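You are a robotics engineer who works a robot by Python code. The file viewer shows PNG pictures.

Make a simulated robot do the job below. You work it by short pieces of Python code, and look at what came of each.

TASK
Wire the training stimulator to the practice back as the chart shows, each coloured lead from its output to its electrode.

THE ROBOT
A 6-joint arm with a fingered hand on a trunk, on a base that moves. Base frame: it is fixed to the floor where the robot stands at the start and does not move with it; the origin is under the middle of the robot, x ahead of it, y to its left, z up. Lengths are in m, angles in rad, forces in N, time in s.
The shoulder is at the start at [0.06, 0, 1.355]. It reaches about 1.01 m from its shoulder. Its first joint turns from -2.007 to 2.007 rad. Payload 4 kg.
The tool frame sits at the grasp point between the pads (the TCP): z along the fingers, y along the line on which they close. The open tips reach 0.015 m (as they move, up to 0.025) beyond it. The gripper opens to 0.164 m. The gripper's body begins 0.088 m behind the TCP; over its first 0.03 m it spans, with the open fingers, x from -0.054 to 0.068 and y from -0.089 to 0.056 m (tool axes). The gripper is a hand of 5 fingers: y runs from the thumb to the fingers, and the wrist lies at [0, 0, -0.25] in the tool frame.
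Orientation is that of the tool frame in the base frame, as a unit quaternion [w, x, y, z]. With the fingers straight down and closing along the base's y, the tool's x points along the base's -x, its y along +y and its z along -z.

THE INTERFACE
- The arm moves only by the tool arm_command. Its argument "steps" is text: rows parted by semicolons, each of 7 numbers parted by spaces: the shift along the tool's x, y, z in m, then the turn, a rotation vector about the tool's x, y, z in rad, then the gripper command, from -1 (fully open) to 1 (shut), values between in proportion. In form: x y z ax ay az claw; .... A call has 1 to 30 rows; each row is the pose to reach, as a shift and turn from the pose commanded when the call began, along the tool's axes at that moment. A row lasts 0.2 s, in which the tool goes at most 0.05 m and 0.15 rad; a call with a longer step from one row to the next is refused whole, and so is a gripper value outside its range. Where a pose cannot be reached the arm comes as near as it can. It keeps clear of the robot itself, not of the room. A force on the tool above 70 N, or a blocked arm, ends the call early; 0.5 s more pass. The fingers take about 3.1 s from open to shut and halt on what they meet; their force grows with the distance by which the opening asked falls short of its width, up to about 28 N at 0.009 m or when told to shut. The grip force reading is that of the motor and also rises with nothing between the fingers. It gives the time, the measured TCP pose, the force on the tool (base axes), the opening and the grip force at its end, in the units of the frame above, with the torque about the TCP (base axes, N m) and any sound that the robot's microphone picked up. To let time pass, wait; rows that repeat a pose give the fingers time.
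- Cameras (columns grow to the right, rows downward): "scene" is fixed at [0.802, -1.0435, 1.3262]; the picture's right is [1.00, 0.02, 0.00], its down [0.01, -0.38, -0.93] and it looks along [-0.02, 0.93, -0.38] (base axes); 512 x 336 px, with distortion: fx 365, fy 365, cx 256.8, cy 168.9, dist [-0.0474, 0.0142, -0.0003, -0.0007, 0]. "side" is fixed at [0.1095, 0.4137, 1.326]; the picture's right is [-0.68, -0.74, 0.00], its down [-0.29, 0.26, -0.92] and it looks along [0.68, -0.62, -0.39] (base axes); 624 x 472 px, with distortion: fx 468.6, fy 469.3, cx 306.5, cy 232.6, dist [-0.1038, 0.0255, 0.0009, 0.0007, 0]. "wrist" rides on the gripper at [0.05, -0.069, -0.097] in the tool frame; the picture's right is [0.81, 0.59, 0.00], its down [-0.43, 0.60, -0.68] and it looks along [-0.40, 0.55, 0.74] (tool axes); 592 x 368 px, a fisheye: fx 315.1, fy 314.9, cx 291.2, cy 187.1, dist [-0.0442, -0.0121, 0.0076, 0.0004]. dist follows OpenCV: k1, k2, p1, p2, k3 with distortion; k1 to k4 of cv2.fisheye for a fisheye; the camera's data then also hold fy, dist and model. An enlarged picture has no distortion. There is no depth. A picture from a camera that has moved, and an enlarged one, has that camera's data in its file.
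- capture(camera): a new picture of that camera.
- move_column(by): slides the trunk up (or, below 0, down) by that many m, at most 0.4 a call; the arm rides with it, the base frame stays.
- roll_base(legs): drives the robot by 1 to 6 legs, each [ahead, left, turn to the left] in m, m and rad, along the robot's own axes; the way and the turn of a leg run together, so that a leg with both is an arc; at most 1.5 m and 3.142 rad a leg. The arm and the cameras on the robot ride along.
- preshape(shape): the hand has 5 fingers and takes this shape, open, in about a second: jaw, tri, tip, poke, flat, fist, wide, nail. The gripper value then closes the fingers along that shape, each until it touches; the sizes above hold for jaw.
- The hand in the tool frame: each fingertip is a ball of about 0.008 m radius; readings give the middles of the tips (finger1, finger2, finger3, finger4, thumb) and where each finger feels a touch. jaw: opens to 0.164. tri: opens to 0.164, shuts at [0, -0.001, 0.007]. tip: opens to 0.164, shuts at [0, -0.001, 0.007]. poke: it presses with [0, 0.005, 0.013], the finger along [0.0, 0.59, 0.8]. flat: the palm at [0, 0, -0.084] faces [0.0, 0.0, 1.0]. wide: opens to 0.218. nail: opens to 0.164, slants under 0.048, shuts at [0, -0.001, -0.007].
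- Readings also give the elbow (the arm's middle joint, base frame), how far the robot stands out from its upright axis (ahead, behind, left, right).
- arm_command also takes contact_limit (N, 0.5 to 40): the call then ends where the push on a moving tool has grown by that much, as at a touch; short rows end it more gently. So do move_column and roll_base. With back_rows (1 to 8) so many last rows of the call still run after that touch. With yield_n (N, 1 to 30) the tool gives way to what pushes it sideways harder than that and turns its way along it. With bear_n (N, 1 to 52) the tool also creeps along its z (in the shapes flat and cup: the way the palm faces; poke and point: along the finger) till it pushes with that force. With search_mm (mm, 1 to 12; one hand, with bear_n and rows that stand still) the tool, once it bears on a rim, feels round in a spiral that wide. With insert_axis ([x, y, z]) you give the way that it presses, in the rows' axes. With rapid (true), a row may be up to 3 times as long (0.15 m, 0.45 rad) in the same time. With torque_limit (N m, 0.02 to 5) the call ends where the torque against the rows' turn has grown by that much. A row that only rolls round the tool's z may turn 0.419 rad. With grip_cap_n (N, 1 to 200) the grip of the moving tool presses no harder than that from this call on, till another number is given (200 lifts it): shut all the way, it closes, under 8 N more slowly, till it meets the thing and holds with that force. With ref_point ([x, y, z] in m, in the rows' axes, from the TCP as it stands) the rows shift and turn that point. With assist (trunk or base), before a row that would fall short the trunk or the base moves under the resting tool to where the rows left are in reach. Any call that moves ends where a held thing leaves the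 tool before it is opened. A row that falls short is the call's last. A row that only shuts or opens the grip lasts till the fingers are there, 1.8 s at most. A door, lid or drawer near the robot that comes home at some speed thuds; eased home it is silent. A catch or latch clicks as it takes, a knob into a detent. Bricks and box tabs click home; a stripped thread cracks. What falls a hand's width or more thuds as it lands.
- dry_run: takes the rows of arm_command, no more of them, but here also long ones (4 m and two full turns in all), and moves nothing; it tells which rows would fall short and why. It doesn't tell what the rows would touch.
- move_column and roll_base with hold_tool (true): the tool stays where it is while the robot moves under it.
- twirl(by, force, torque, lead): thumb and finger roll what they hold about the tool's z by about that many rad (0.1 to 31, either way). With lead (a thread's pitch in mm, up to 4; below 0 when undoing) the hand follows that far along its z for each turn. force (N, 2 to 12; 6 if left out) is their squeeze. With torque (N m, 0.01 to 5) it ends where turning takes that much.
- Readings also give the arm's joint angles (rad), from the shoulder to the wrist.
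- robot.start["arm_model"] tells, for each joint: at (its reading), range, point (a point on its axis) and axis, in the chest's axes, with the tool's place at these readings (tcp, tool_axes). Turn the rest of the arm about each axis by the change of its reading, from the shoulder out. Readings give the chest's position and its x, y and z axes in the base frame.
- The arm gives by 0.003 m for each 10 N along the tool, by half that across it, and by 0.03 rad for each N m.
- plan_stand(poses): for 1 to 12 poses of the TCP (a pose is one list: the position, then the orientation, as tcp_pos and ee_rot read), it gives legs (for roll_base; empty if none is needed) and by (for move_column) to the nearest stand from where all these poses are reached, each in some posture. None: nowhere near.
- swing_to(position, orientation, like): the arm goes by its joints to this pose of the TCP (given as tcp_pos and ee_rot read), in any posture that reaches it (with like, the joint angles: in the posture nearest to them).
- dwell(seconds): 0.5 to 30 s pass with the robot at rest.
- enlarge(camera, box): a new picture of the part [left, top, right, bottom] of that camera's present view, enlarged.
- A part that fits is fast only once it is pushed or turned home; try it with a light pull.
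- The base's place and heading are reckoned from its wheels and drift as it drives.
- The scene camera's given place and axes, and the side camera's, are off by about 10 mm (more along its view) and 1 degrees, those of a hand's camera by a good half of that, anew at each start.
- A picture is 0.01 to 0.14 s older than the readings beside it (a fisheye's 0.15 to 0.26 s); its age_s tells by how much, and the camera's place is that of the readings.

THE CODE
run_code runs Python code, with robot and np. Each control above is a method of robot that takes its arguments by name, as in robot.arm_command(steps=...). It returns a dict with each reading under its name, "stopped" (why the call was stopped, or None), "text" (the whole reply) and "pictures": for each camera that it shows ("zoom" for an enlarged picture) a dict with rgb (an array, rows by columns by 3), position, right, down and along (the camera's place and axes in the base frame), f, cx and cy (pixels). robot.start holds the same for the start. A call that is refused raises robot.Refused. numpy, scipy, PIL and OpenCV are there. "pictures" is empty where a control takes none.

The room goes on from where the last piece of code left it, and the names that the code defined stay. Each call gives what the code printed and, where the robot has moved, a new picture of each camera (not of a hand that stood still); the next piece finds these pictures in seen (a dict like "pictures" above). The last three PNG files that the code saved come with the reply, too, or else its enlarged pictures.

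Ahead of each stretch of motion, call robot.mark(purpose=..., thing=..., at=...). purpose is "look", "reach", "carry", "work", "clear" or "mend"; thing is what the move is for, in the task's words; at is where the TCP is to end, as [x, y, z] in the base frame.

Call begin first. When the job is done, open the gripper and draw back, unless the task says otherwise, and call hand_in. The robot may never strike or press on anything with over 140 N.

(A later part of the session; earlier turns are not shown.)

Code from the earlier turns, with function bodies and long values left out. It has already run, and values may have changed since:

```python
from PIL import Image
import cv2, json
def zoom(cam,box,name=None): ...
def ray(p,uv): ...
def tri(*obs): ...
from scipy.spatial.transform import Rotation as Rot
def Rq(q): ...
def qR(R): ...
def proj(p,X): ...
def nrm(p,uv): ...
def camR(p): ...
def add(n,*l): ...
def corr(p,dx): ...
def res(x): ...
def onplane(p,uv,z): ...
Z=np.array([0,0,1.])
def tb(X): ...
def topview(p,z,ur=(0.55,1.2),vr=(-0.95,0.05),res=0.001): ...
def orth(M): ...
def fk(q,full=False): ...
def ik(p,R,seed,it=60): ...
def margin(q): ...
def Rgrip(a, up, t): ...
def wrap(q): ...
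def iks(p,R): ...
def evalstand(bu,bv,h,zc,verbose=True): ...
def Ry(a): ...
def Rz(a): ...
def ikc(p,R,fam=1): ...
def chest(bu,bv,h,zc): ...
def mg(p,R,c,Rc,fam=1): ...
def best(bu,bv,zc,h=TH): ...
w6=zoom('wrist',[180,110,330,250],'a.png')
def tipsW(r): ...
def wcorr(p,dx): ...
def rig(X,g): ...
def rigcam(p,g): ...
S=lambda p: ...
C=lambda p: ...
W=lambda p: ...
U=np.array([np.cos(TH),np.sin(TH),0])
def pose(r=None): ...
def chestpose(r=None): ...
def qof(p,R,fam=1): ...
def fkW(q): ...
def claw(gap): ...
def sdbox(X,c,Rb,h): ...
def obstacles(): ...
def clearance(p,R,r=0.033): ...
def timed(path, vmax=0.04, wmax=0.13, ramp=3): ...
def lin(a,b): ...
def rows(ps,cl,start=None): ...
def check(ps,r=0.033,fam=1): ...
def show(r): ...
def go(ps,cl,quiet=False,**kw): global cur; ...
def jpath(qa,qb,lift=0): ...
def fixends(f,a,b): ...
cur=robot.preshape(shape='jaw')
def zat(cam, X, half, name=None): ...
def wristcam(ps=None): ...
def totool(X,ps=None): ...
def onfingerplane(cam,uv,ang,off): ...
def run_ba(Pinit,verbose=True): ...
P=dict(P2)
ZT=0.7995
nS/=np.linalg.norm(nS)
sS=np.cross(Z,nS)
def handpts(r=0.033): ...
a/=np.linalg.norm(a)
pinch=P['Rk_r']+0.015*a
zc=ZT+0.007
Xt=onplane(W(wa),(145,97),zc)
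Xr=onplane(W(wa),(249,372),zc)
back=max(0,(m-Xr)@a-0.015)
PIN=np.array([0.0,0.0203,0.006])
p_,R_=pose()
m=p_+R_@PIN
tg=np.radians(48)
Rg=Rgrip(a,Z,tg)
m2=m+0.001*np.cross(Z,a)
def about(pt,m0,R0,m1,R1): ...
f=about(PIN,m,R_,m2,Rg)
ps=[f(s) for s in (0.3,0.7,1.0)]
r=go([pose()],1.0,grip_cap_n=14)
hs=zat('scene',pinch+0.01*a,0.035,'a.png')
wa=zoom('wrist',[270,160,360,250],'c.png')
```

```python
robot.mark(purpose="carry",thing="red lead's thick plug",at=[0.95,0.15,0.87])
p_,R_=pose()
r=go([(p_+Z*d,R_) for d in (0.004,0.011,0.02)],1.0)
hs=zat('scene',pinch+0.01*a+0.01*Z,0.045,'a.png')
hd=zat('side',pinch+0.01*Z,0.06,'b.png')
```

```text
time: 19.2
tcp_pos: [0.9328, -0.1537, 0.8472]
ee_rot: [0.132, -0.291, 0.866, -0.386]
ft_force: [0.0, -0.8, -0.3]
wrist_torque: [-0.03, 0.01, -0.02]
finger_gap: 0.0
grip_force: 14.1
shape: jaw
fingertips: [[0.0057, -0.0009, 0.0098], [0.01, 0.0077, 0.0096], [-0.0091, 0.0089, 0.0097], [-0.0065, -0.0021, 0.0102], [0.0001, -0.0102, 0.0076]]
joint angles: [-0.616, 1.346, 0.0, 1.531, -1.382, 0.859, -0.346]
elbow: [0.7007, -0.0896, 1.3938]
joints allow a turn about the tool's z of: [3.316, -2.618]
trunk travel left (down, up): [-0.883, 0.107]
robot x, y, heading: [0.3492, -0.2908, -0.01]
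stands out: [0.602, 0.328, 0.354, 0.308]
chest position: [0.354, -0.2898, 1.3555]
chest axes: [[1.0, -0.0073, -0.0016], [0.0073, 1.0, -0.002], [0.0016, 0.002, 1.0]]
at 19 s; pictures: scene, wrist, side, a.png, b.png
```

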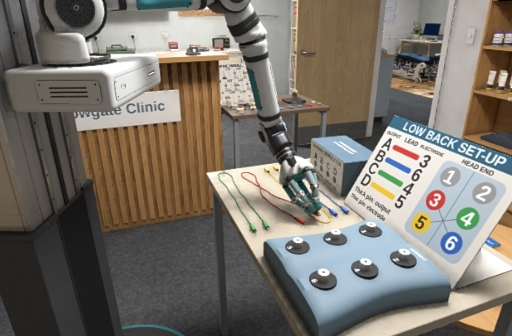

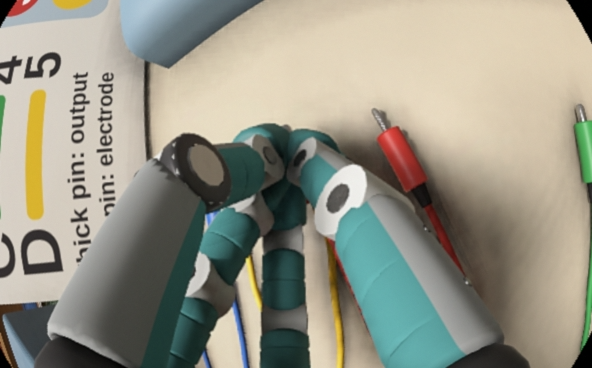

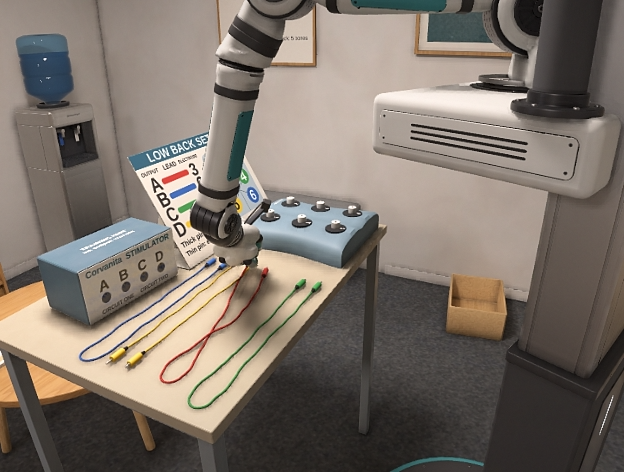

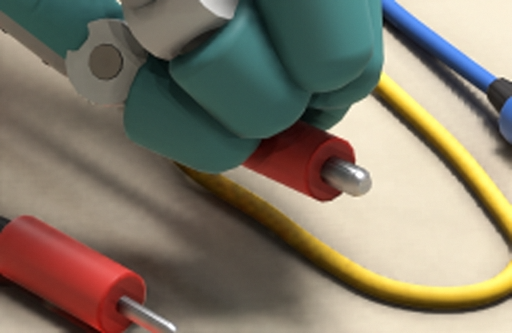

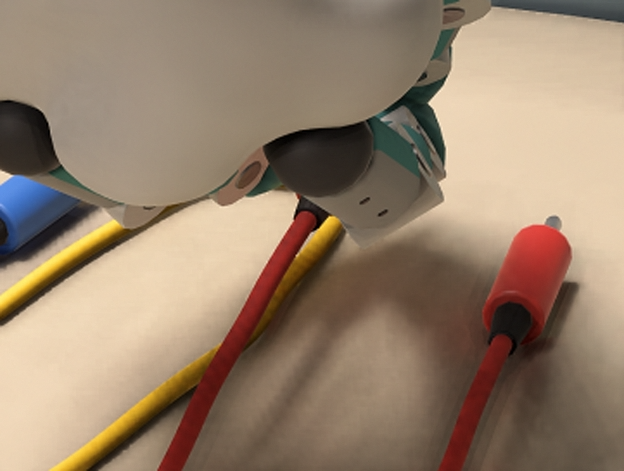

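```python
wa=zoom('wrist',[258,100,318,160],'c.png')
rL=cur; hsL=hs; hdL=hd; waL=wa
def closest_plane_x(cam,uv,x=0.0):
    o,d=ray(cam,uv); o=totool(o); d=pose()[1].T@d; return o+d*(x-o[0])/d[0]
print('tip',closest_plane_x(C(hs),(362,182)),'front',closest_plane_x(C(hs),(332,167)),'rear(side)',closest_plane_x(S(hd),(305,218)))
im=np.array(hs['rgb']); Image.fromarray(cv2.resize(im[90:240,220:420],None,fx=4,fy=4,interpolation=cv2.INTER_CUBIC)).save('a.png')
```

```text
tip [ 0.     -0.0023  0.0331] front [0.     0.0032 0.0277] rear(side) [0.     0.0292 0.0044]
at 19 s; pictures: c.png, a.png
```

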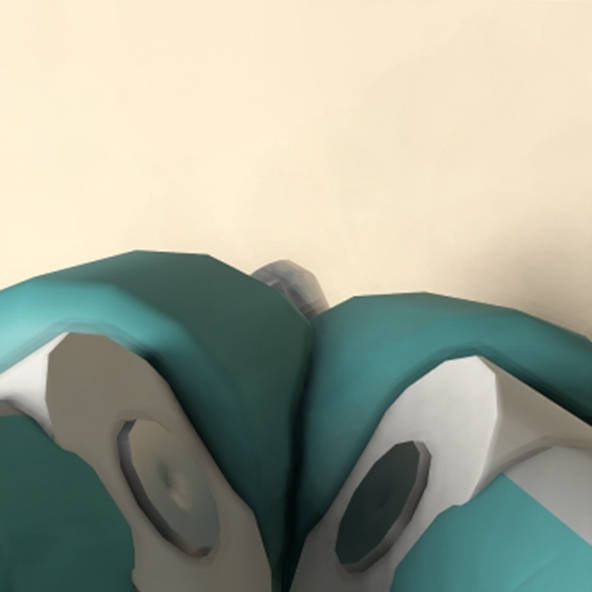

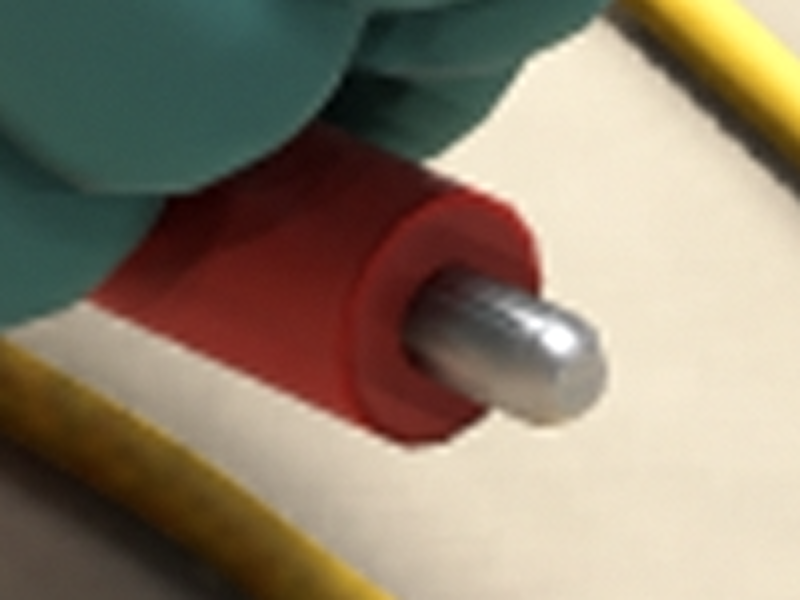

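```python
X,e=tri((W(wa),(279,277)),(C(hs),(364.3,185))); print('tip',totool(X),e,closest_plane_x(W(wa),(279,277)))
def overlay(p,cam,pts,name,rad=None,scale=2):
    im=cv2.resize(np.array(p['rgb']),None,fx=scale,fy=scale,interpolation=cv2.INTER_CUBIC)
    pts=np.atleast_2d(pts); uv=proj(cam,pts)
    for i,(u,X) in enumerate(zip(uv,pts)):
        c=(int((u[0]+.5)*scale),int((u[1]+.5)*scale)); cv2.drawMarker(im,c,(255,0,255),cv2.MARKER_CROSS,8,1)
        if rad is not None:
            rr=rad if np.isscalar(rad) else rad[i]
            cv2.circle(im,c,int(scale*rr*cam['f']/((X-cam['position'])@cam['along'])),(255,255,0),1)
    Image.fromarray(im).save(name)
hs2=zat('scene',pinch+0.03*Z,0.06)
overlay(hs2,C(hs2),tipsW(cur),'a.png',0.009)
```

```text
tip [ 0.0023 -0.005   0.0342] [0.00013841740653168066, 0.00013841740653166442] [ 0.     -0.0019  0.0407]
at 19 s; pictures: a.png
```

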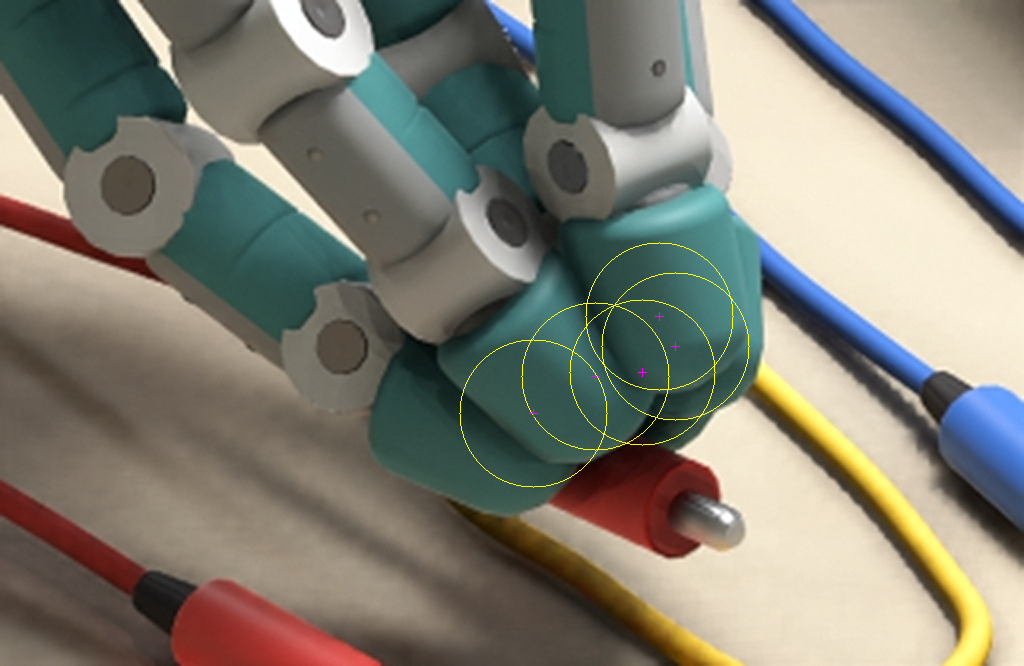

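```python
def on_sphere(cam,uv,c,L,near=True):
    o,d=ray(cam,uv); b=d@(c-o); h=np.sqrt(max(0,L*L-(np.linalg.norm(c-o)**2-b*b))); return o+d*(b-h if near else b+h)
Xr2=on_sphere(S(hdL),(304,217),X,0.046); ax=totool(X)-totool(Xr2); ax/=np.linalg.norm(ax)
print(totool(Xr2),ax,np.degrees(np.arctan2(ax[2],-ax[1])))
# axis from the outline in the scene picture: two edge lines of the body
def edgeplane(cam,p1,p2):
    n=np.cross(ray(cam,p1)[1],ray(cam,p2)[1]); return n/np.linalg.norm(n)
n1=edgeplane(C(hsL),(220+88/4,90+300/4),(220+375/4,90+435/4)); n2=edgeplane(C(hsL),(220+322/4,90+122/4),(220+505/4,90+197/4))
print([np.degrees(np.arcsin(n@pose()[1]@ax)) for n in(n1,n2)])
TIP=np.array([0.0015,-0.004,0.0343]); AX=np.array([0,-np.cos(np.radians(44)),np.sin(np.radians(44))])
R_in=Rgrip(nS,Z,np.radians(51))
preA=(P['holeA']-0.013*nS-R_in@TIP,R_in)
def bez(pts):
    pts=np.array(pts,float)
    def f(s):
        q=pts.copy()
        while len(q)>1: q=q[:-1]*(1-s)+q[1:]*s
        return q[0]
    return f
def smooth(s): return s*s*(3-2*s)
def carry(a,b,c1,c2,pt=np.zeros(3),rot=None,s0=0.05,s1=0.85):
    # point pt follows a cubic Bezier, the turn runs between s0 and s1
    A=a[0]+a[1]@pt; B=b[0]+b[1]@pt; fb=bez([A,A+c1,B+c2,B]); fr=rot or (lambda s:lin(a,b)(s)[1])
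    def f(s):
        R=fr(smooth(np.clip((s-s0)/(s1-s0),0,1))*0.5+0.5*np.clip((s-s0)/(s1-s0),0,1)); return fb(s)-R@pt,R
    return f
f=carry(pose(),preA,0.09*Z-0.03*U,-0.13*nS+0.02*Z,TIP)
ps=timed(f,vmax=0.03,wmax=0.11); check(ps,0.012); print(np.array([tb(p+R@TIP) for p,R in ps])[::2])
print(robot.dry_run(steps=rows(ps,1))['text'])
```

```text
[-0.      0.0292  0.0036] [ 0.0502 -0.7447  0.6655] 41.788823173002974
[np.float64(0.45537459577967804), np.float64(2.0422188663867407)]
rows 17 min margin [1.0488 1.3755 0.6708 0.4369 0.5549 2.6607] min|j5| 0.64 max dq [0.0424 0.0487 0.0899 0.1008 0.0457 0.0522]
{'table': 0.0341, 'stim': 0.0248, 'chart': 0.1118, 'back': 0.088} end q [-0.8676  1.3277  1.5009 -2.3726  0.6445 -0.2765]
[[ 0.815  -0.5126  0.0348]
 [ 0.8082 -0.4923  0.0608]
 [ 0.809  -0.445   0.0768]
 [ 0.8166 -0.3932  0.082 ]
 [ 0.8302 -0.3389  0.0816]
 [ 0.8522 -0.2827  0.0766]
 [ 0.8879 -0.2303  0.0674]
 [ 0.9321 -0.2046  0.0577]
 [ 0.9539 -0.2032  0.054 ]]
every row is in reach
fingertips at the last pose, as now bent (base frame): [[0.943, 0.151, 0.867], [0.939, 0.146, 0.859], [0.934, 0.164, 0.859], [0.941, 0.163, 0.867], [0.946, 0.159, 0.874]]
at 19 s; pictures: scene, wrist, side
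```

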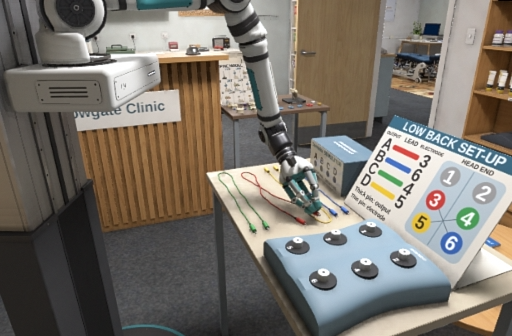

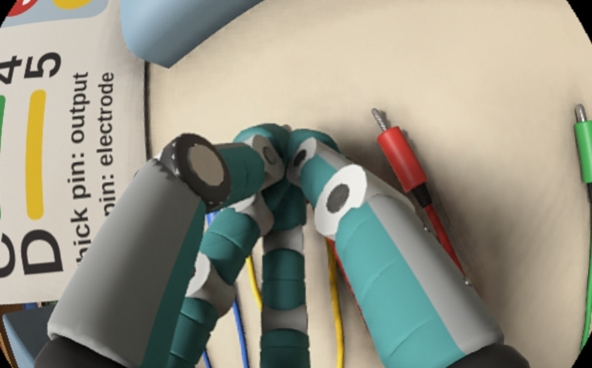

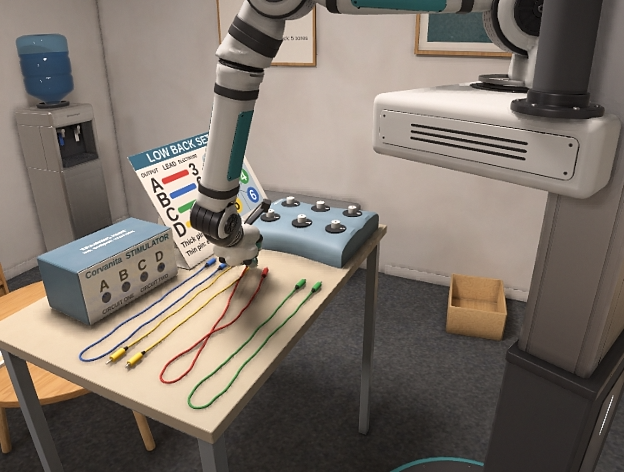

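```python
R_in=Rgrip(nS,Z,np.radians(50))
preA=(P['holeA']-0.013*nS-R_in@TIP,R_in)
robot.mark(purpose="carry",thing="red lead's thick plug to output A",at=[float(x) for x in preA[0]+0.02*nS])
f=carry(pose(),preA,0.09*Z-0.03*U,-0.13*nS+0.02*Z,TIP)
ps=timed(f,vmax=0.03,wmax=0.11)
r=go(ps,1.0)
hs=zat('scene',P['holeA']-0.01*nS,0.05,'a.png')
hd=zat('side',P['holeA']-0.01*nS,0.05,'b.png')
wa=zoom('wrist',[228,60,338,170],'c.png')
tipW=pose()[0]+pose()[1]@TIP
for c_,p in((C,hs),(S,hd),(W,wa)): print(proj(c_(p),np.array([tipW,P['holeA'],P['discA']])))
```

```text
time: 23.0
tcp_pos: [0.9352, 0.153, 0.8716]
ee_rot: [-0.336, 0.727, -0.543, 0.252]
ft_force: [0.0, -0.3, -0.5]
wrist_torque: [0.03, -0.01, 0.04]
finger_gap: 0.0
grip_force: 13.7
shape: jaw
fingertips: [[0.0057, -0.0009, 0.0098], [0.01, 0.0077, 0.0096], [-0.0091, 0.0089, 0.0097], [-0.0065, -0.0021, 0.0102], [0.0001, -0.0102, 0.0076]]
joint angles: [-0.86, 1.312, 0.0, 1.503, -2.349, 0.611, -0.304]
elbow: [0.6423, -0.0273, 1.4095]
joints allow a turn about the tool's z of: [3.316, -2.618]
trunk travel left (down, up): [-0.883, 0.107]
robot x, y, heading: [0.3492, -0.2908, -0.01]
stands out: [0.605, 0.328, 0.487, 0.308]
chest position: [0.3539, -0.2889, 1.3555]
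chest axes: [[1.0, -0.0073, -0.0014], [0.0072, 1.0, -0.0027], [0.0015, 0.0027, 1.0]]
[[252.9995 176.1742]
 [298.2066 163.1633]
 [301.675  199.6335]]
[[335.0482 237.8723]
 [271.0029 219.2441]
 [281.2159 263.7668]]
[[339.499  386.1184]
 [265.6119 284.466 ]
 [313.0069 294.1195]]
at 23 s; pictures: scene, wrist, side, a.png, b.png, c.png
```

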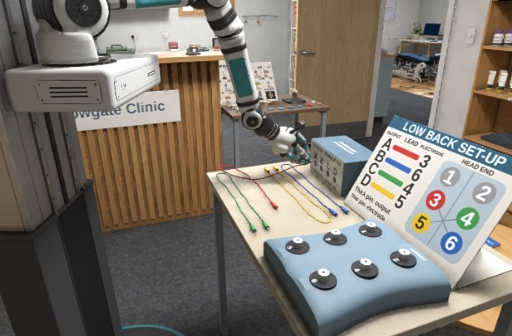

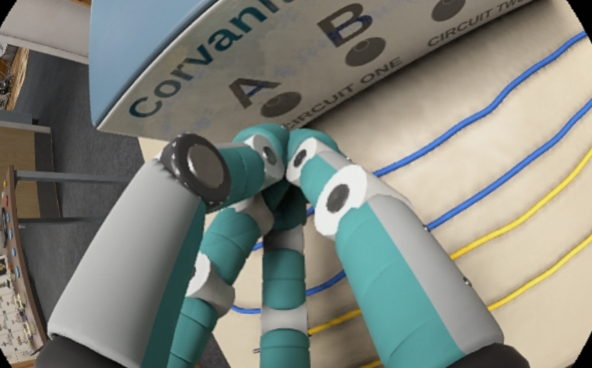

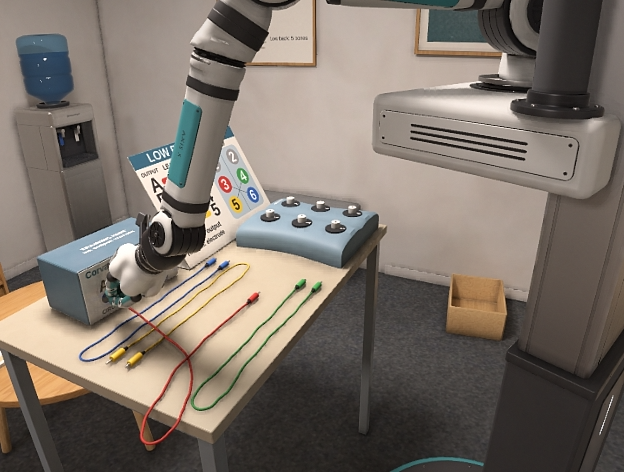

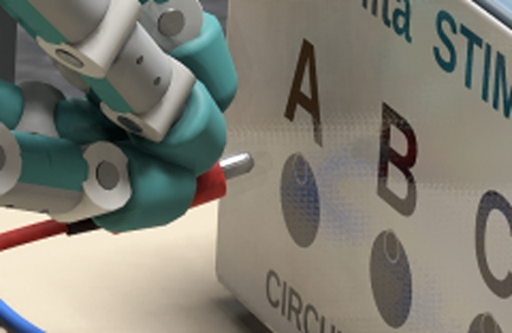

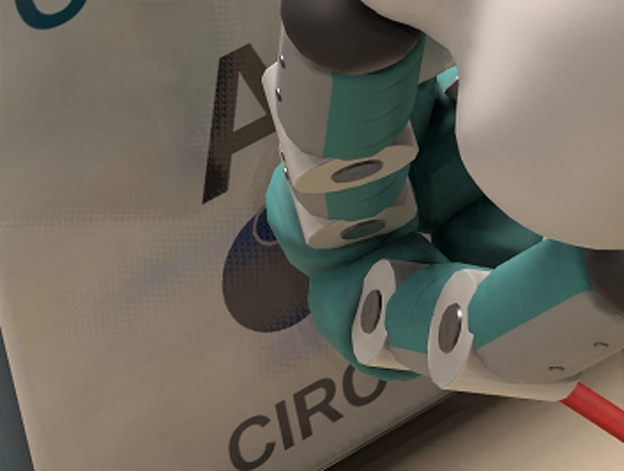

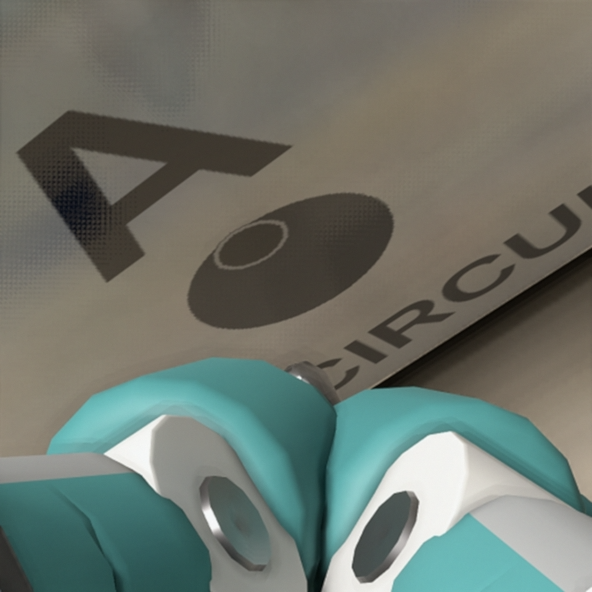

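```python
rA=cur; waA=wa; hsA=hs
wb=zoom('wrist',[255,80,305,130],'a.png')
im=np.array(wb['rgb']).astype(float); g=im.mean(2); lo,hi=np.percentile(g[g<80],1),np.percentile(g[g<80],90)
print(lo,hi)
Image.fromarray(np.clip((im-lo+6)/(hi-lo+20)*255,0,255).astype(np.uint8)).save('b.png')
wc=zoom('wrist',[340,25,392,77],'c.png')
```

```text
16.666666666666668 68.66666666666667
at 23 s; pictures: a.png, b.png, c.png
```

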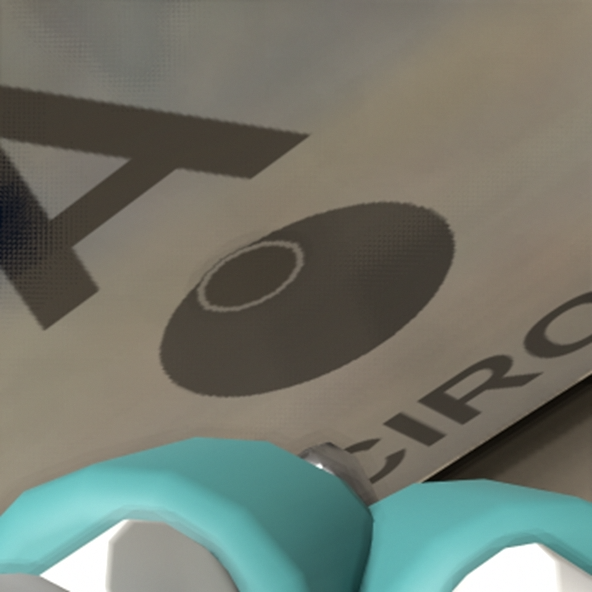

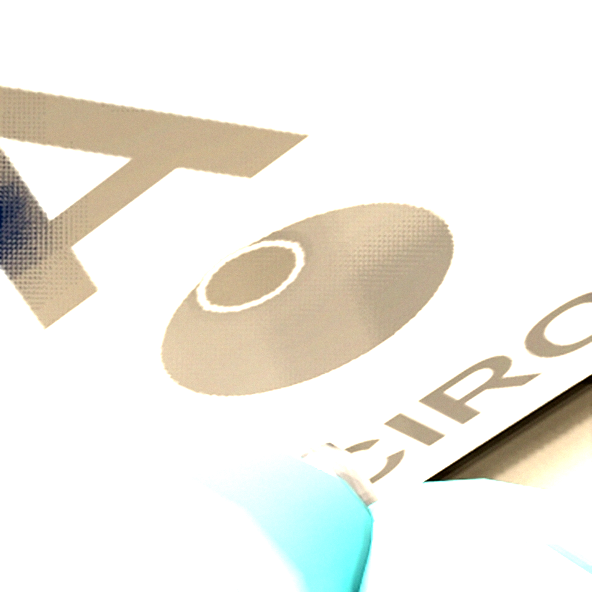

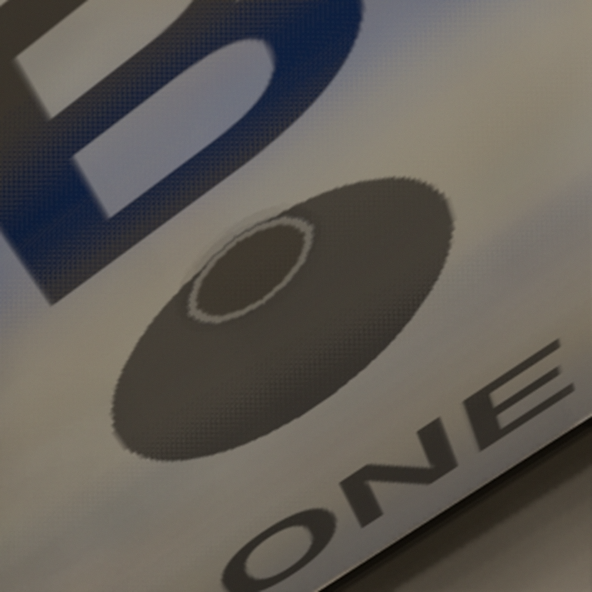

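```python
def on_plane_n(cam,uv,X0,n):
    o,d=ray(cam,uv); return o+d*((X0-o)@n)/(d@n)
pp=np.array([on_plane_n(W(wb),uv,P['holeA'],nS) for uv in [(203,300),(299,251),(240,252),(262,299),(163,365),(452,232)]])
print('ring inner width',np.linalg.norm(pp[0]-pp[1]),np.linalg.norm(pp[2]-pp[3]),'disc',np.linalg.norm(pp[4]-pp[5]))
print('electrode dot',np.linalg.norm(onplane(W(w6),(260,156),P['E6'][2])-onplane(W(w6),(272,156),P['E6'][2])))
def plugrings(tip,ax,thick=True):
    e1=np.cross(ax,[0.3,0.5,0.81]);e1/=np.linalg.norm(e1);e2=np.cross(ax,e1); an=np.linspace(0,2*np.pi,33)
    rp,L=(0.0025,0.009) if thick else (0.0015,0.0135)
    prof=[[(0,rp*0.6),(0.0016,rp),(L,rp)],[(L,0.007),(L+0.028,0.007)],[(L+0.028,0.0043),(L+0.037,0.003)]]
    return [[tip-ax*s+r_*(np.outer(np.cos(an),e1)+np.outer(np.sin(an),e2)) for s,r_ in part] for part in prof]
def drawplug(p,cam,tip,ax,name,thick=True,box=None,scale=3,marks=(),gain=1):
    im=np.clip(np.array(p['rgb']).astype(float)*gain,0,255).astype(np.uint8); x0=y0=0
    if box: x0,y0=box[:2]; im=im[box[1]:box[3],box[0]:box[2]]
    im=cv2.resize(im,None,fx=scale,fy=scale,interpolation=cv2.INTER_CUBIC)
    T=lambda X:((proj(cam,X)-[x0,y0]+.5)*scale).astype(np.int32)
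    for k,part in enumerate(plugrings(tip,ax,thick)):
        cv2.polylines(im,[cv2.convexHull(T(np.vstack(part)))],True,(255,255,0),1)
        if k<2: cv2.polylines(im,[T(part[0])],True,(0,255,255),1)
    for m in marks: cv2.drawMarker(im,tuple(int(v) for v in T(m)[0]),(255,0,255),cv2.MARKER_CROSS,10,1)
    Image.fromarray(im).save(name)
def onray(cam,uv,X):
    o,d=ray(cam,uv); return o+d*((X-o)@d)
def offset(obs,X):
    # obs: (cam, tip uv, hole uv, sigma m)
    A=np.zeros((3,3));b=np.zeros(3);L=[]
    for cam,ut,uh,sg in obs:
        Ac=onray(cam,ut,X); o,d=ray(cam,uh); M=np.eye(3)-np.outer(d,d); A+=M/sg**2; b+=M@(o-Ac)/sg**2; L.append((M,o-Ac))
    dl=np.linalg.solve(A,b); print('resid mm',[round(1e3*np.linalg.norm(M@(dl-v)),2) for M,v in L],'sd mm',1e3*np.sqrt(np.diag(np.stack([nS,sS,Z])@np.linalg.inv(A)@np.stack([nS,sS,Z],1))))
    return dl
axW=pose()[1]@np.array([0.03,-0.74,0.67]); axW/=np.linalg.norm(axW)
drawplug(wb,W(wb),onray(W(wb),(314,455),tipW),axW,'a.png',box=(230,380,450,560),scale=4,gain=1.5)
hs=zat('scene',P['holeA']-0.015*nS,0.04)
print(hs['f'],hsA['f'])
drawplug(hsA,C(hsA),onray(C(hsA),(251,160),tipW),axW,'b.png',box=(40,110,340,270),scale=4,marks=[onray(C(hsA),(301,168),P['holeA'])],gain=1.3)
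```

```text
ring inner width 0.006664487100015909 0.006504101498825665 disc 0.020385961554941337
electrode dot 0.004915025823122077
5603.8 5603.8
at 23 s; pictures: a.png, b.png
```

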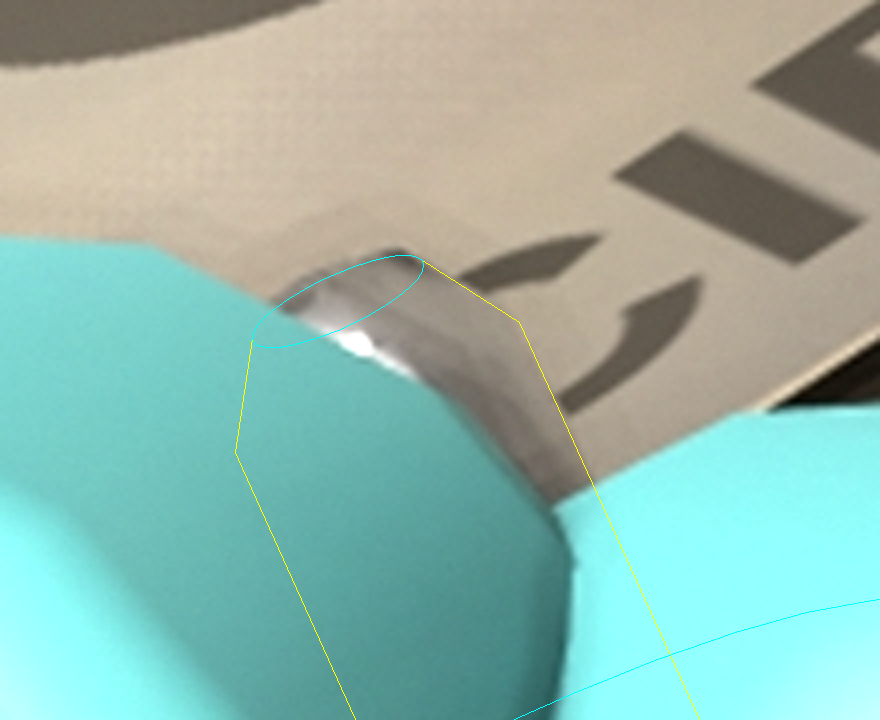

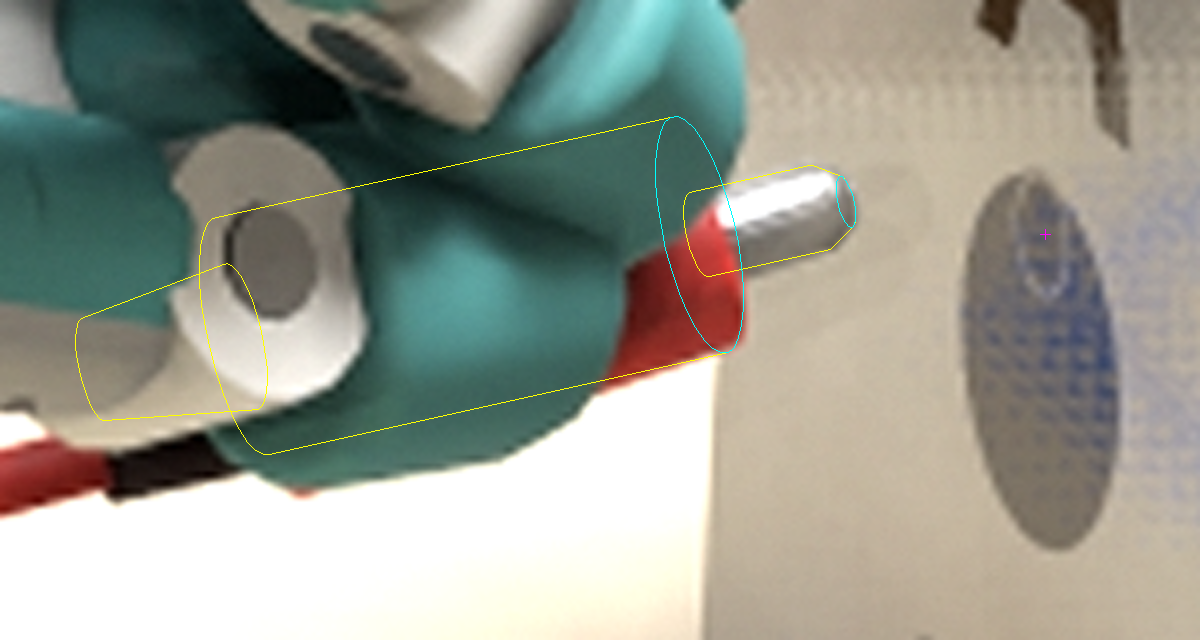

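```python
dl=offset([(W(wb),(313,453),(251,276),0.0002),(C(hsA),(250.3,161),(301,168),0.0004)],tipW)
print('delta n,s,z mm',1e3*np.array([dl@nS,dl@sS,dl@Z]))
Xtip=onray(C(hsA),(250.3,161),tipW); Xre=on_plane_n(C(hsA),(40+108/4,110+478/4),Xtip,sS)
d_=Xtip-Xre; print('len',np.linalg.norm(d_),'nose up',np.degrees(np.arcsin(d_[2]/np.linalg.norm(d_))))
Xt2,e=tri((W(wb),(313,453)),(C(hsA),(250.3,161))); print('tip in tool',totool(Xt2),e)
Xh,e=tri((W(wb),(251,276)),(C(hsA),(301,168)),(S(hd),(267,223))); print('hole',Xh,Xh-P['holeA'],e)
axW=d_/np.linalg.norm(d_)
drawplug(hsA,C(hsA),Xtip,axW,'b.png',box=(40,110,340,270),scale=4,marks=[onray(C(hsA),(301,168),P['holeA'])],gain=1.3)
```

```text
resid mm [np.float64(0.32), np.float64(1.27)] sd mm [0.3459 0.3168 0.5118]
delta n,s,z mm [14.1434  0.1034 -2.7688]
len 0.04637577636604985 nose up 15.106783153703693
tip in tool [-0.0008 -0.0072  0.0333] [0.0011205230410116335, 0.0011205230410117374]
hole [0.9765 0.1659 0.8526] [ 0.0023  0.0005 -0.0009] [0.002164233931375767, 0.001569790071458656, 0.0007447729321572342]
at 23 s; pictures: b.png
```

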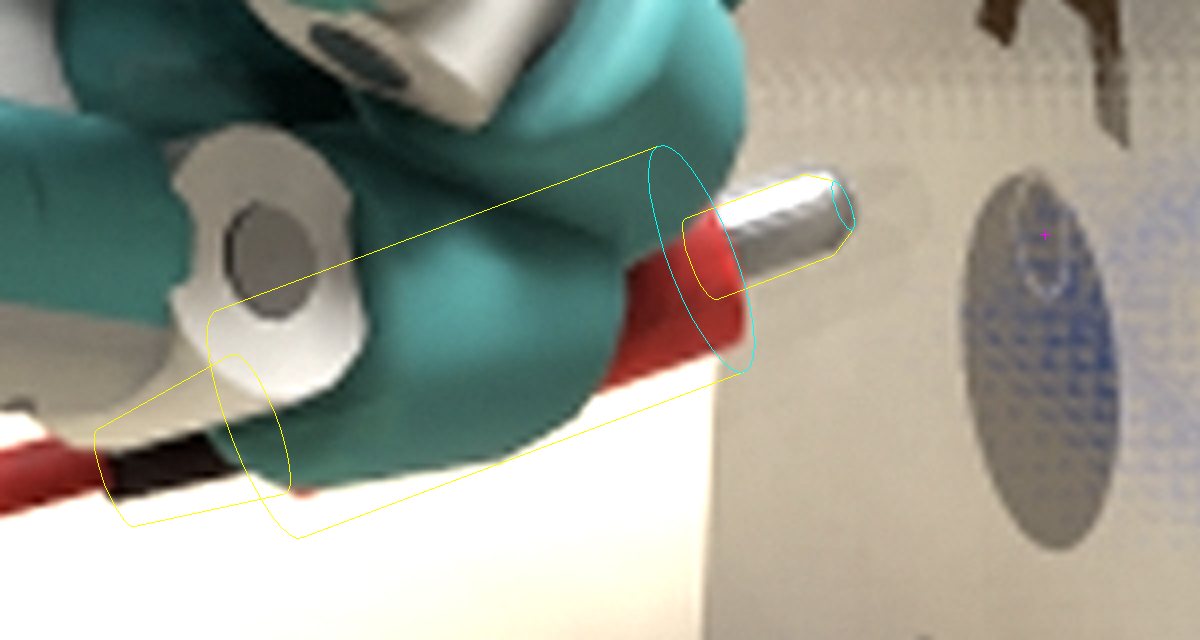

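```python
def plugrings(tip,ax,thick=True):
    e1=np.cross(ax,[0.3,0.5,0.81]);e1/=np.linalg.norm(e1);e2=np.cross(ax,e1); an=np.linspace(0,2*np.pi,33)
    rp,L=(0.0026,0.009) if thick else (0.0015,0.0135)
    prof=[[(0,rp*0.6),(0.0014,rp),(L,rp)],[(L,0.006),(L+0.028,0.006)],[(L+0.028,0.004),(L+0.037,0.0024)]]
    return [[tip-ax*s+r_*(np.outer(np.cos(an),e1)+np.outer(np.sin(an),e2)) for s,r_ in part] for part in prof]
TIP=totool(Xt2)
p_,R_=pose(); d=dl-0.004*nS+0.0003*Z
r=go([(p_+d*s,R_) for s in (0.3,0.75,1)],1.0,quiet=True); print(r['tcp_pos'],pose()[0]-p_-d,r['ft_force'])
tipW=pose()[0]+pose()[1]@TIP
hs=zat('scene',P['holeA']-0.01*nS,0.04); wb=zoom('wrist',[255,90,305,140])
def crop(p,box,name,scale=4,gain=1.3):
    im=np.clip(np.array(p['rgb']).astype(float)*gain,0,255).astype(np.uint8)[box[1]:box[3],box[0]:box[2]]
    Image.fromarray(cv2.resize(im,None,fx=scale,fy=scale,interpolation=cv2.INTER_CUBIC)).save(name)
crop(hs,(90,100,340,260),'a.png'); crop(wb,(200,270,450,520),'b.png',gain=1.8)
```

```text
[0.9445, 0.1594, 0.8696] [-0.0004  0.0034  0.0005] [-0.2, -0.3, -0.2]
at 24 s; pictures: scene, wrist, side, a.png, b.png
```

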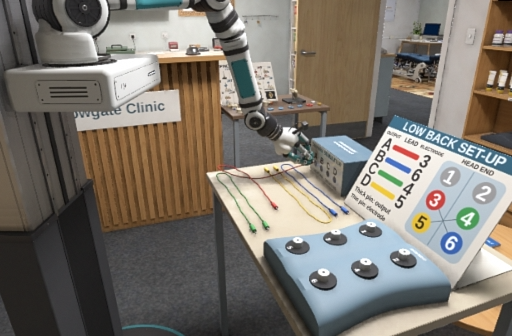

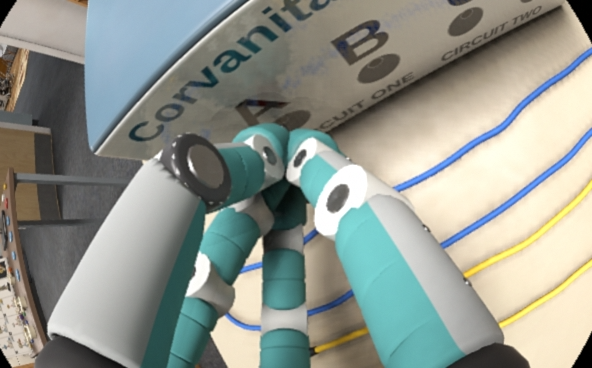

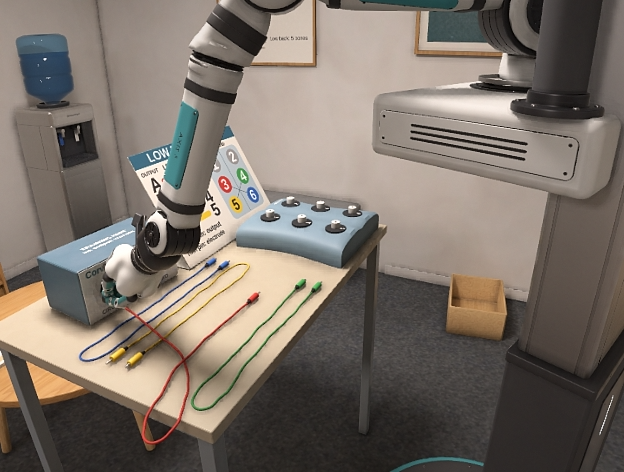

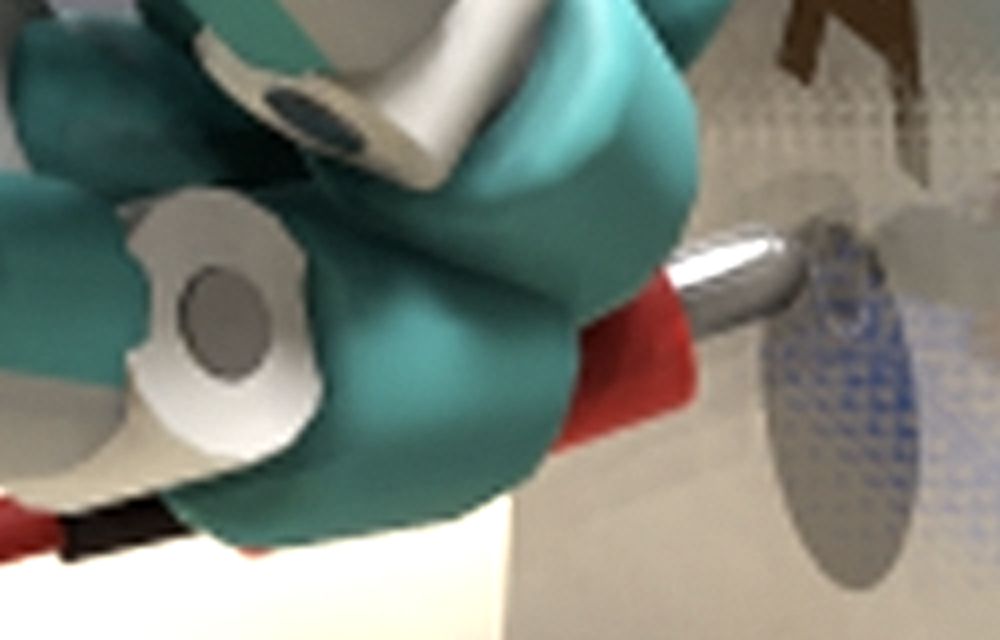

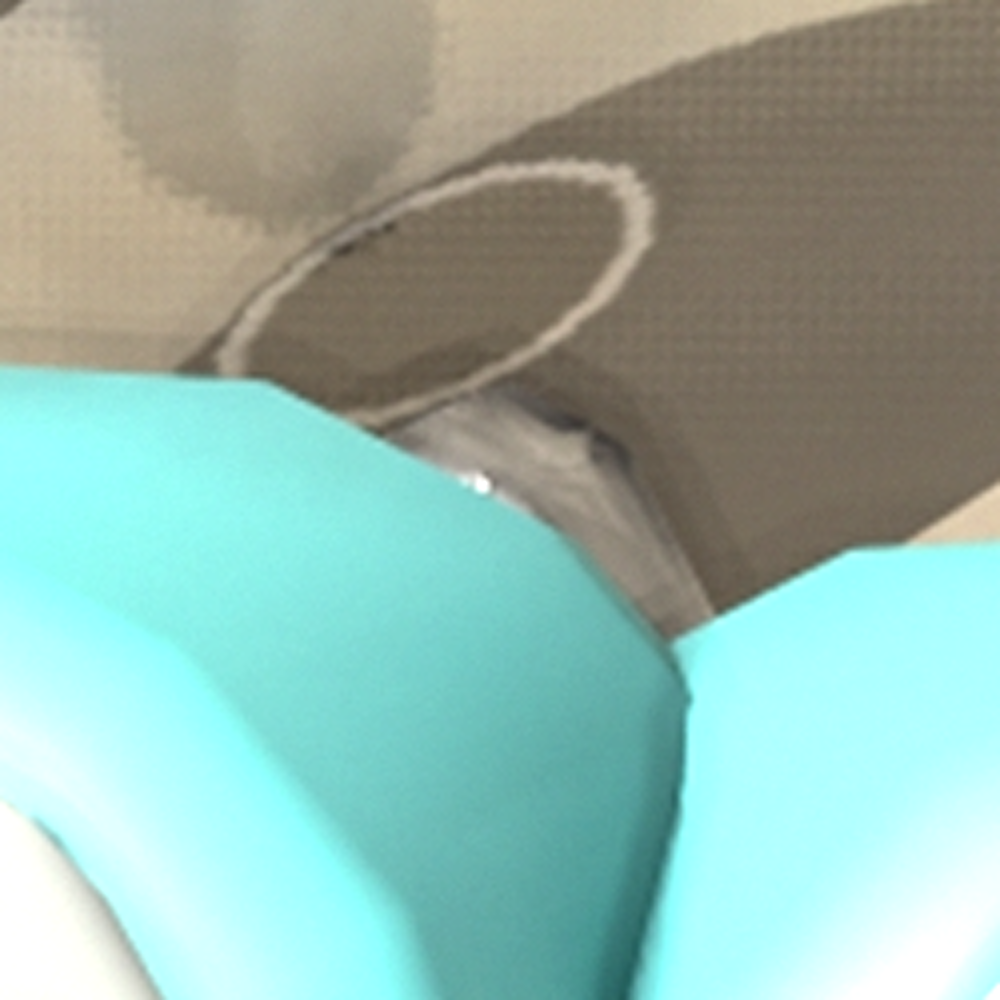

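```python
dl=offset([(W(wb),(200+428/4,270+432/4),(200+437/4,270+292/4),0.0002),(C(hs),(90+797/4,100+262/4),(90+843/4,100+278/4),0.0004)],tipW)
print('delta n,s,z mm',1e3*np.array([dl@nS,dl@sS,dl@Z]))
print(ray(W(wb),(309,343))[1]@np.stack([nS,sS,Z],1),ray(C(hs),(300,169))[1]@np.stack([nS,sS,Z],1))
Xh,e=tri((W(wb),(200+437/4,270+292/4)),(C(hs),(300.7,169.5))); print('hole',Xh,Xh-P['holeA'],e)
```

```text
resid mm [np.float64(0.04), np.float64(0.16)] sd mm [0.3185 0.3206 0.5228]
delta n,s,z mm [ 2.4912 -0.6867 -1.065 ]
[ 0.4167  0.3207 -0.8506] [ 0.39    0.8464 -0.3626]
hole [0.9757 0.1657 0.8521] [ 0.0015  0.0004 -0.0014] [0.0008474571167919881, 0.0008474571167920578]
at 24 s; pictures: none, as the robot has not moved
```

```python
robot.mark(purpose="work",thing="red lead's thick plug into output A",at=[float(x) for x in pose()[0]+0.011*nS])
p_,R_=pose(); lat=-0.0007*sS-0.0008*Z
ps=[(p_+lat+nS*d,R_) for d in (0.001,0.002,0.003,0.004,0.005,0.006,0.007)]
r=go(ps,1.0,contact_limit=2.5); print((pose()[0]-p_)@np.stack([nS,sS,Z],1))
hs=zat('scene',P['holeA']-0.01*nS,0.04); wb=zoom('wrist',[255,90,305,140])
crop(hs,(90,100,340,260),'a.png'); crop(wb,(200,270,450,520),'b.png',gain=1.8,scale=3)
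```

```text
time: 26.2
tcp_pos: [0.9486, 0.1602, 0.8684]
ee_rot: [-0.336, 0.727, -0.543, 0.252]
ft_force: [0.5, -0.2, -0.6]
wrist_torque: [0.04, 0.01, -0.01]
finger_gap: 0.0
grip_force: 14.0
shape: jaw
fingertips: [[0.0057, -0.0009, 0.0098], [0.0103, 0.0097, 0.0101], [-0.0091, 0.0089, 0.0097], [-0.0065, -0.0021, 0.0102], [0.0001, -0.0102, 0.0076]]
joint angles: [-0.846, 1.339, 0.0, 1.445, -2.335, 0.585, -0.335]
elbow: [0.6458, -0.0301, 1.3973]
joints allow a turn about the tool's z of: [3.316, -2.618]
trunk travel left (down, up): [-0.883, 0.107]
robot x, y, heading: [0.3492, -0.2908, -0.01]
stands out: [0.619, 0.328, 0.492, 0.308]
chest position: [0.3526, -0.2894, 1.3549]
chest axes: [[1.0, -0.0073, -0.0013], [0.0073, 1.0, -0.0027], [0.0013, 0.0027, 1.0]]
stopped in row 7: the force on the tool changed by as much as was asked; the commanded pose now lies on the row's line, as far along as the tool got
[ 0.0042 -0.0004 -0.0012]
at 26 s; pictures: scene, wrist, side, a.png, b.png
```

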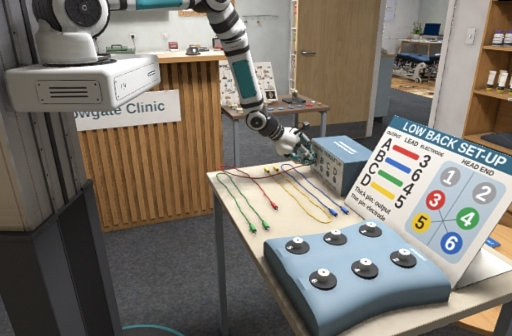

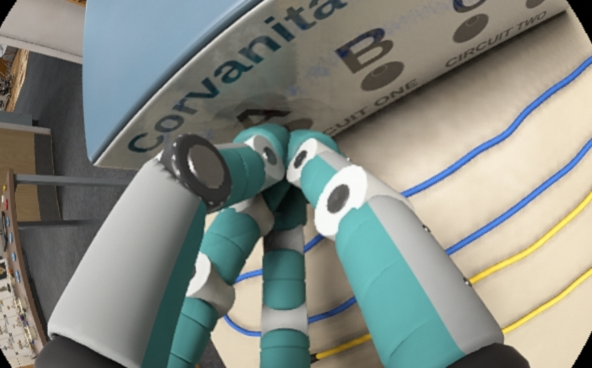

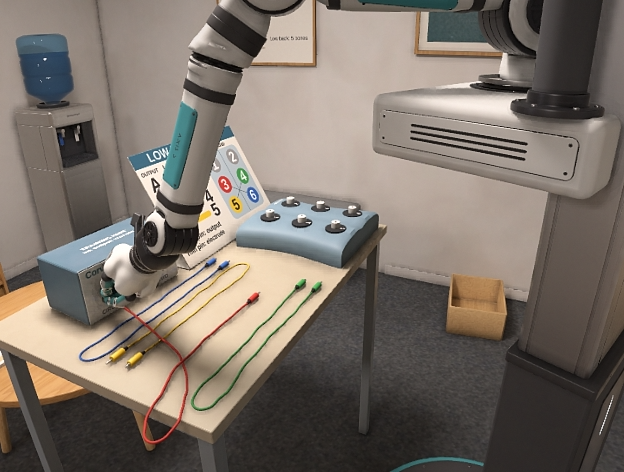

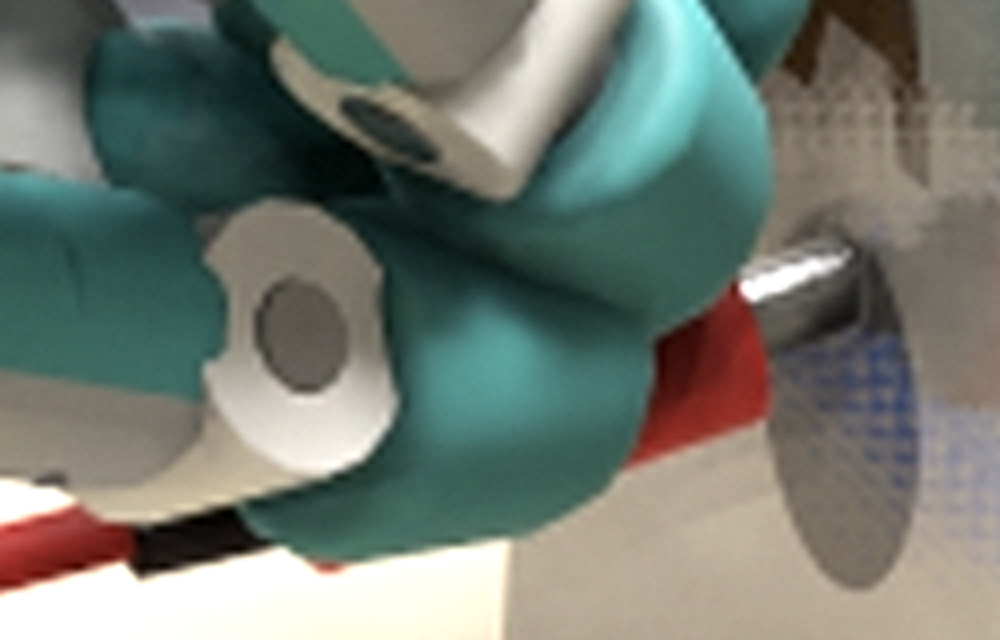

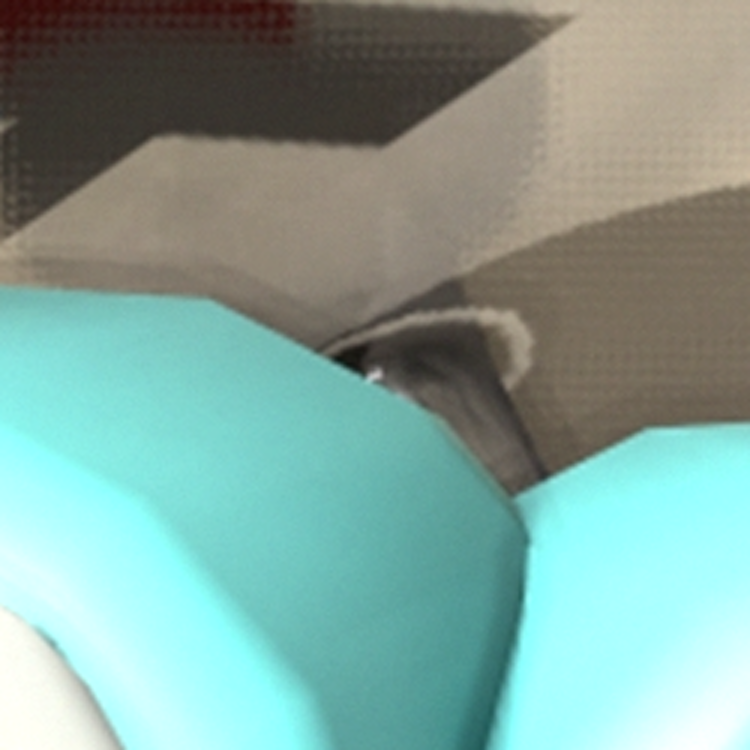

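```python
p_,R_=pose(); PV=np.array([0,0.015,0.016]); m=p_+R_@PV
print('pinch rel hole',(m-P['holeA'])@np.stack([nS,sS,Z],1))
R2=Rot.from_rotvec(-sS*np.radians(8)).as_matrix()@R_
print('t now/after',[np.degrees(np.arccos(-Rr[2,2])) for Rr in (R_,R2)])
f=about(PV,m,R_,m+0.007*Z+0.0008*nS,R2)
ps=[f(s) for s in (0,0.1,0.25,0.4,0.55,0.7,0.85,1,1,1)]
r=go(ps,1.0,bear_n=3.5,insert_axis=[float(x) for x in R_.T@nS])
print((pose()[0]+pose()[1]@PV-m)@np.stack([nS,sS,Z],1))
hs=zat('scene',P['holeA']-0.01*nS,0.04); wb=zoom('wrist',[255,90,305,140])
crop(hs,(90,100,340,260),'a.png'); crop(wb,(150,220,450,520),'b.png',gain=1.8,scale=2)
```

```text
pinch rel hole [-0.0235  0.0024 -0.0069]
t now/after [np.float64(49.675062659560204), np.float64(57.674893766996064)]
time: 28.6
tcp_pos: [0.9559, 0.1619, 0.8764]
ee_rot: [-0.387, 0.702, -0.524, 0.289]
ft_force: [-0.3, 0.0, 0.8]
mean force: [-0.43, 0.04, 0.33]
wrist_torque: [-0.01, 0.03, 0.0]
finger_gap: 0.0
grip_force: 14.2
shape: jaw
fingertips: [[0.0049, -0.001, 0.0081], [0.0066, 0.0089, 0.009], [-0.0052, 0.0089, 0.0092], [-0.0057, -0.0009, 0.0099], [0.0001, -0.0102, 0.0076]]
joint angles: [-0.859, 1.381, 0.0, 1.44, -2.421, 0.75, -0.248]
elbow: [0.6451, -0.0257, 1.3845]
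joints allow a turn about the tool's z of: [3.142, -2.618]
trunk travel left (down, up): [-0.883, 0.107]
robot x, y, heading: [0.3492, -0.2908, -0.01]
stands out: [0.626, 0.328, 0.491, 0.308]
chest position: [0.3527, -0.2894, 1.3549]
chest axes: [[1.0, -0.0073, -0.0014], [0.0073, 1.0, -0.0027], [0.0014, 0.0027, 1.0]]
[ 0.0105 -0.0005  0.0086]
at 29 s; pictures: scene, wrist, side, a.png, b.png
```

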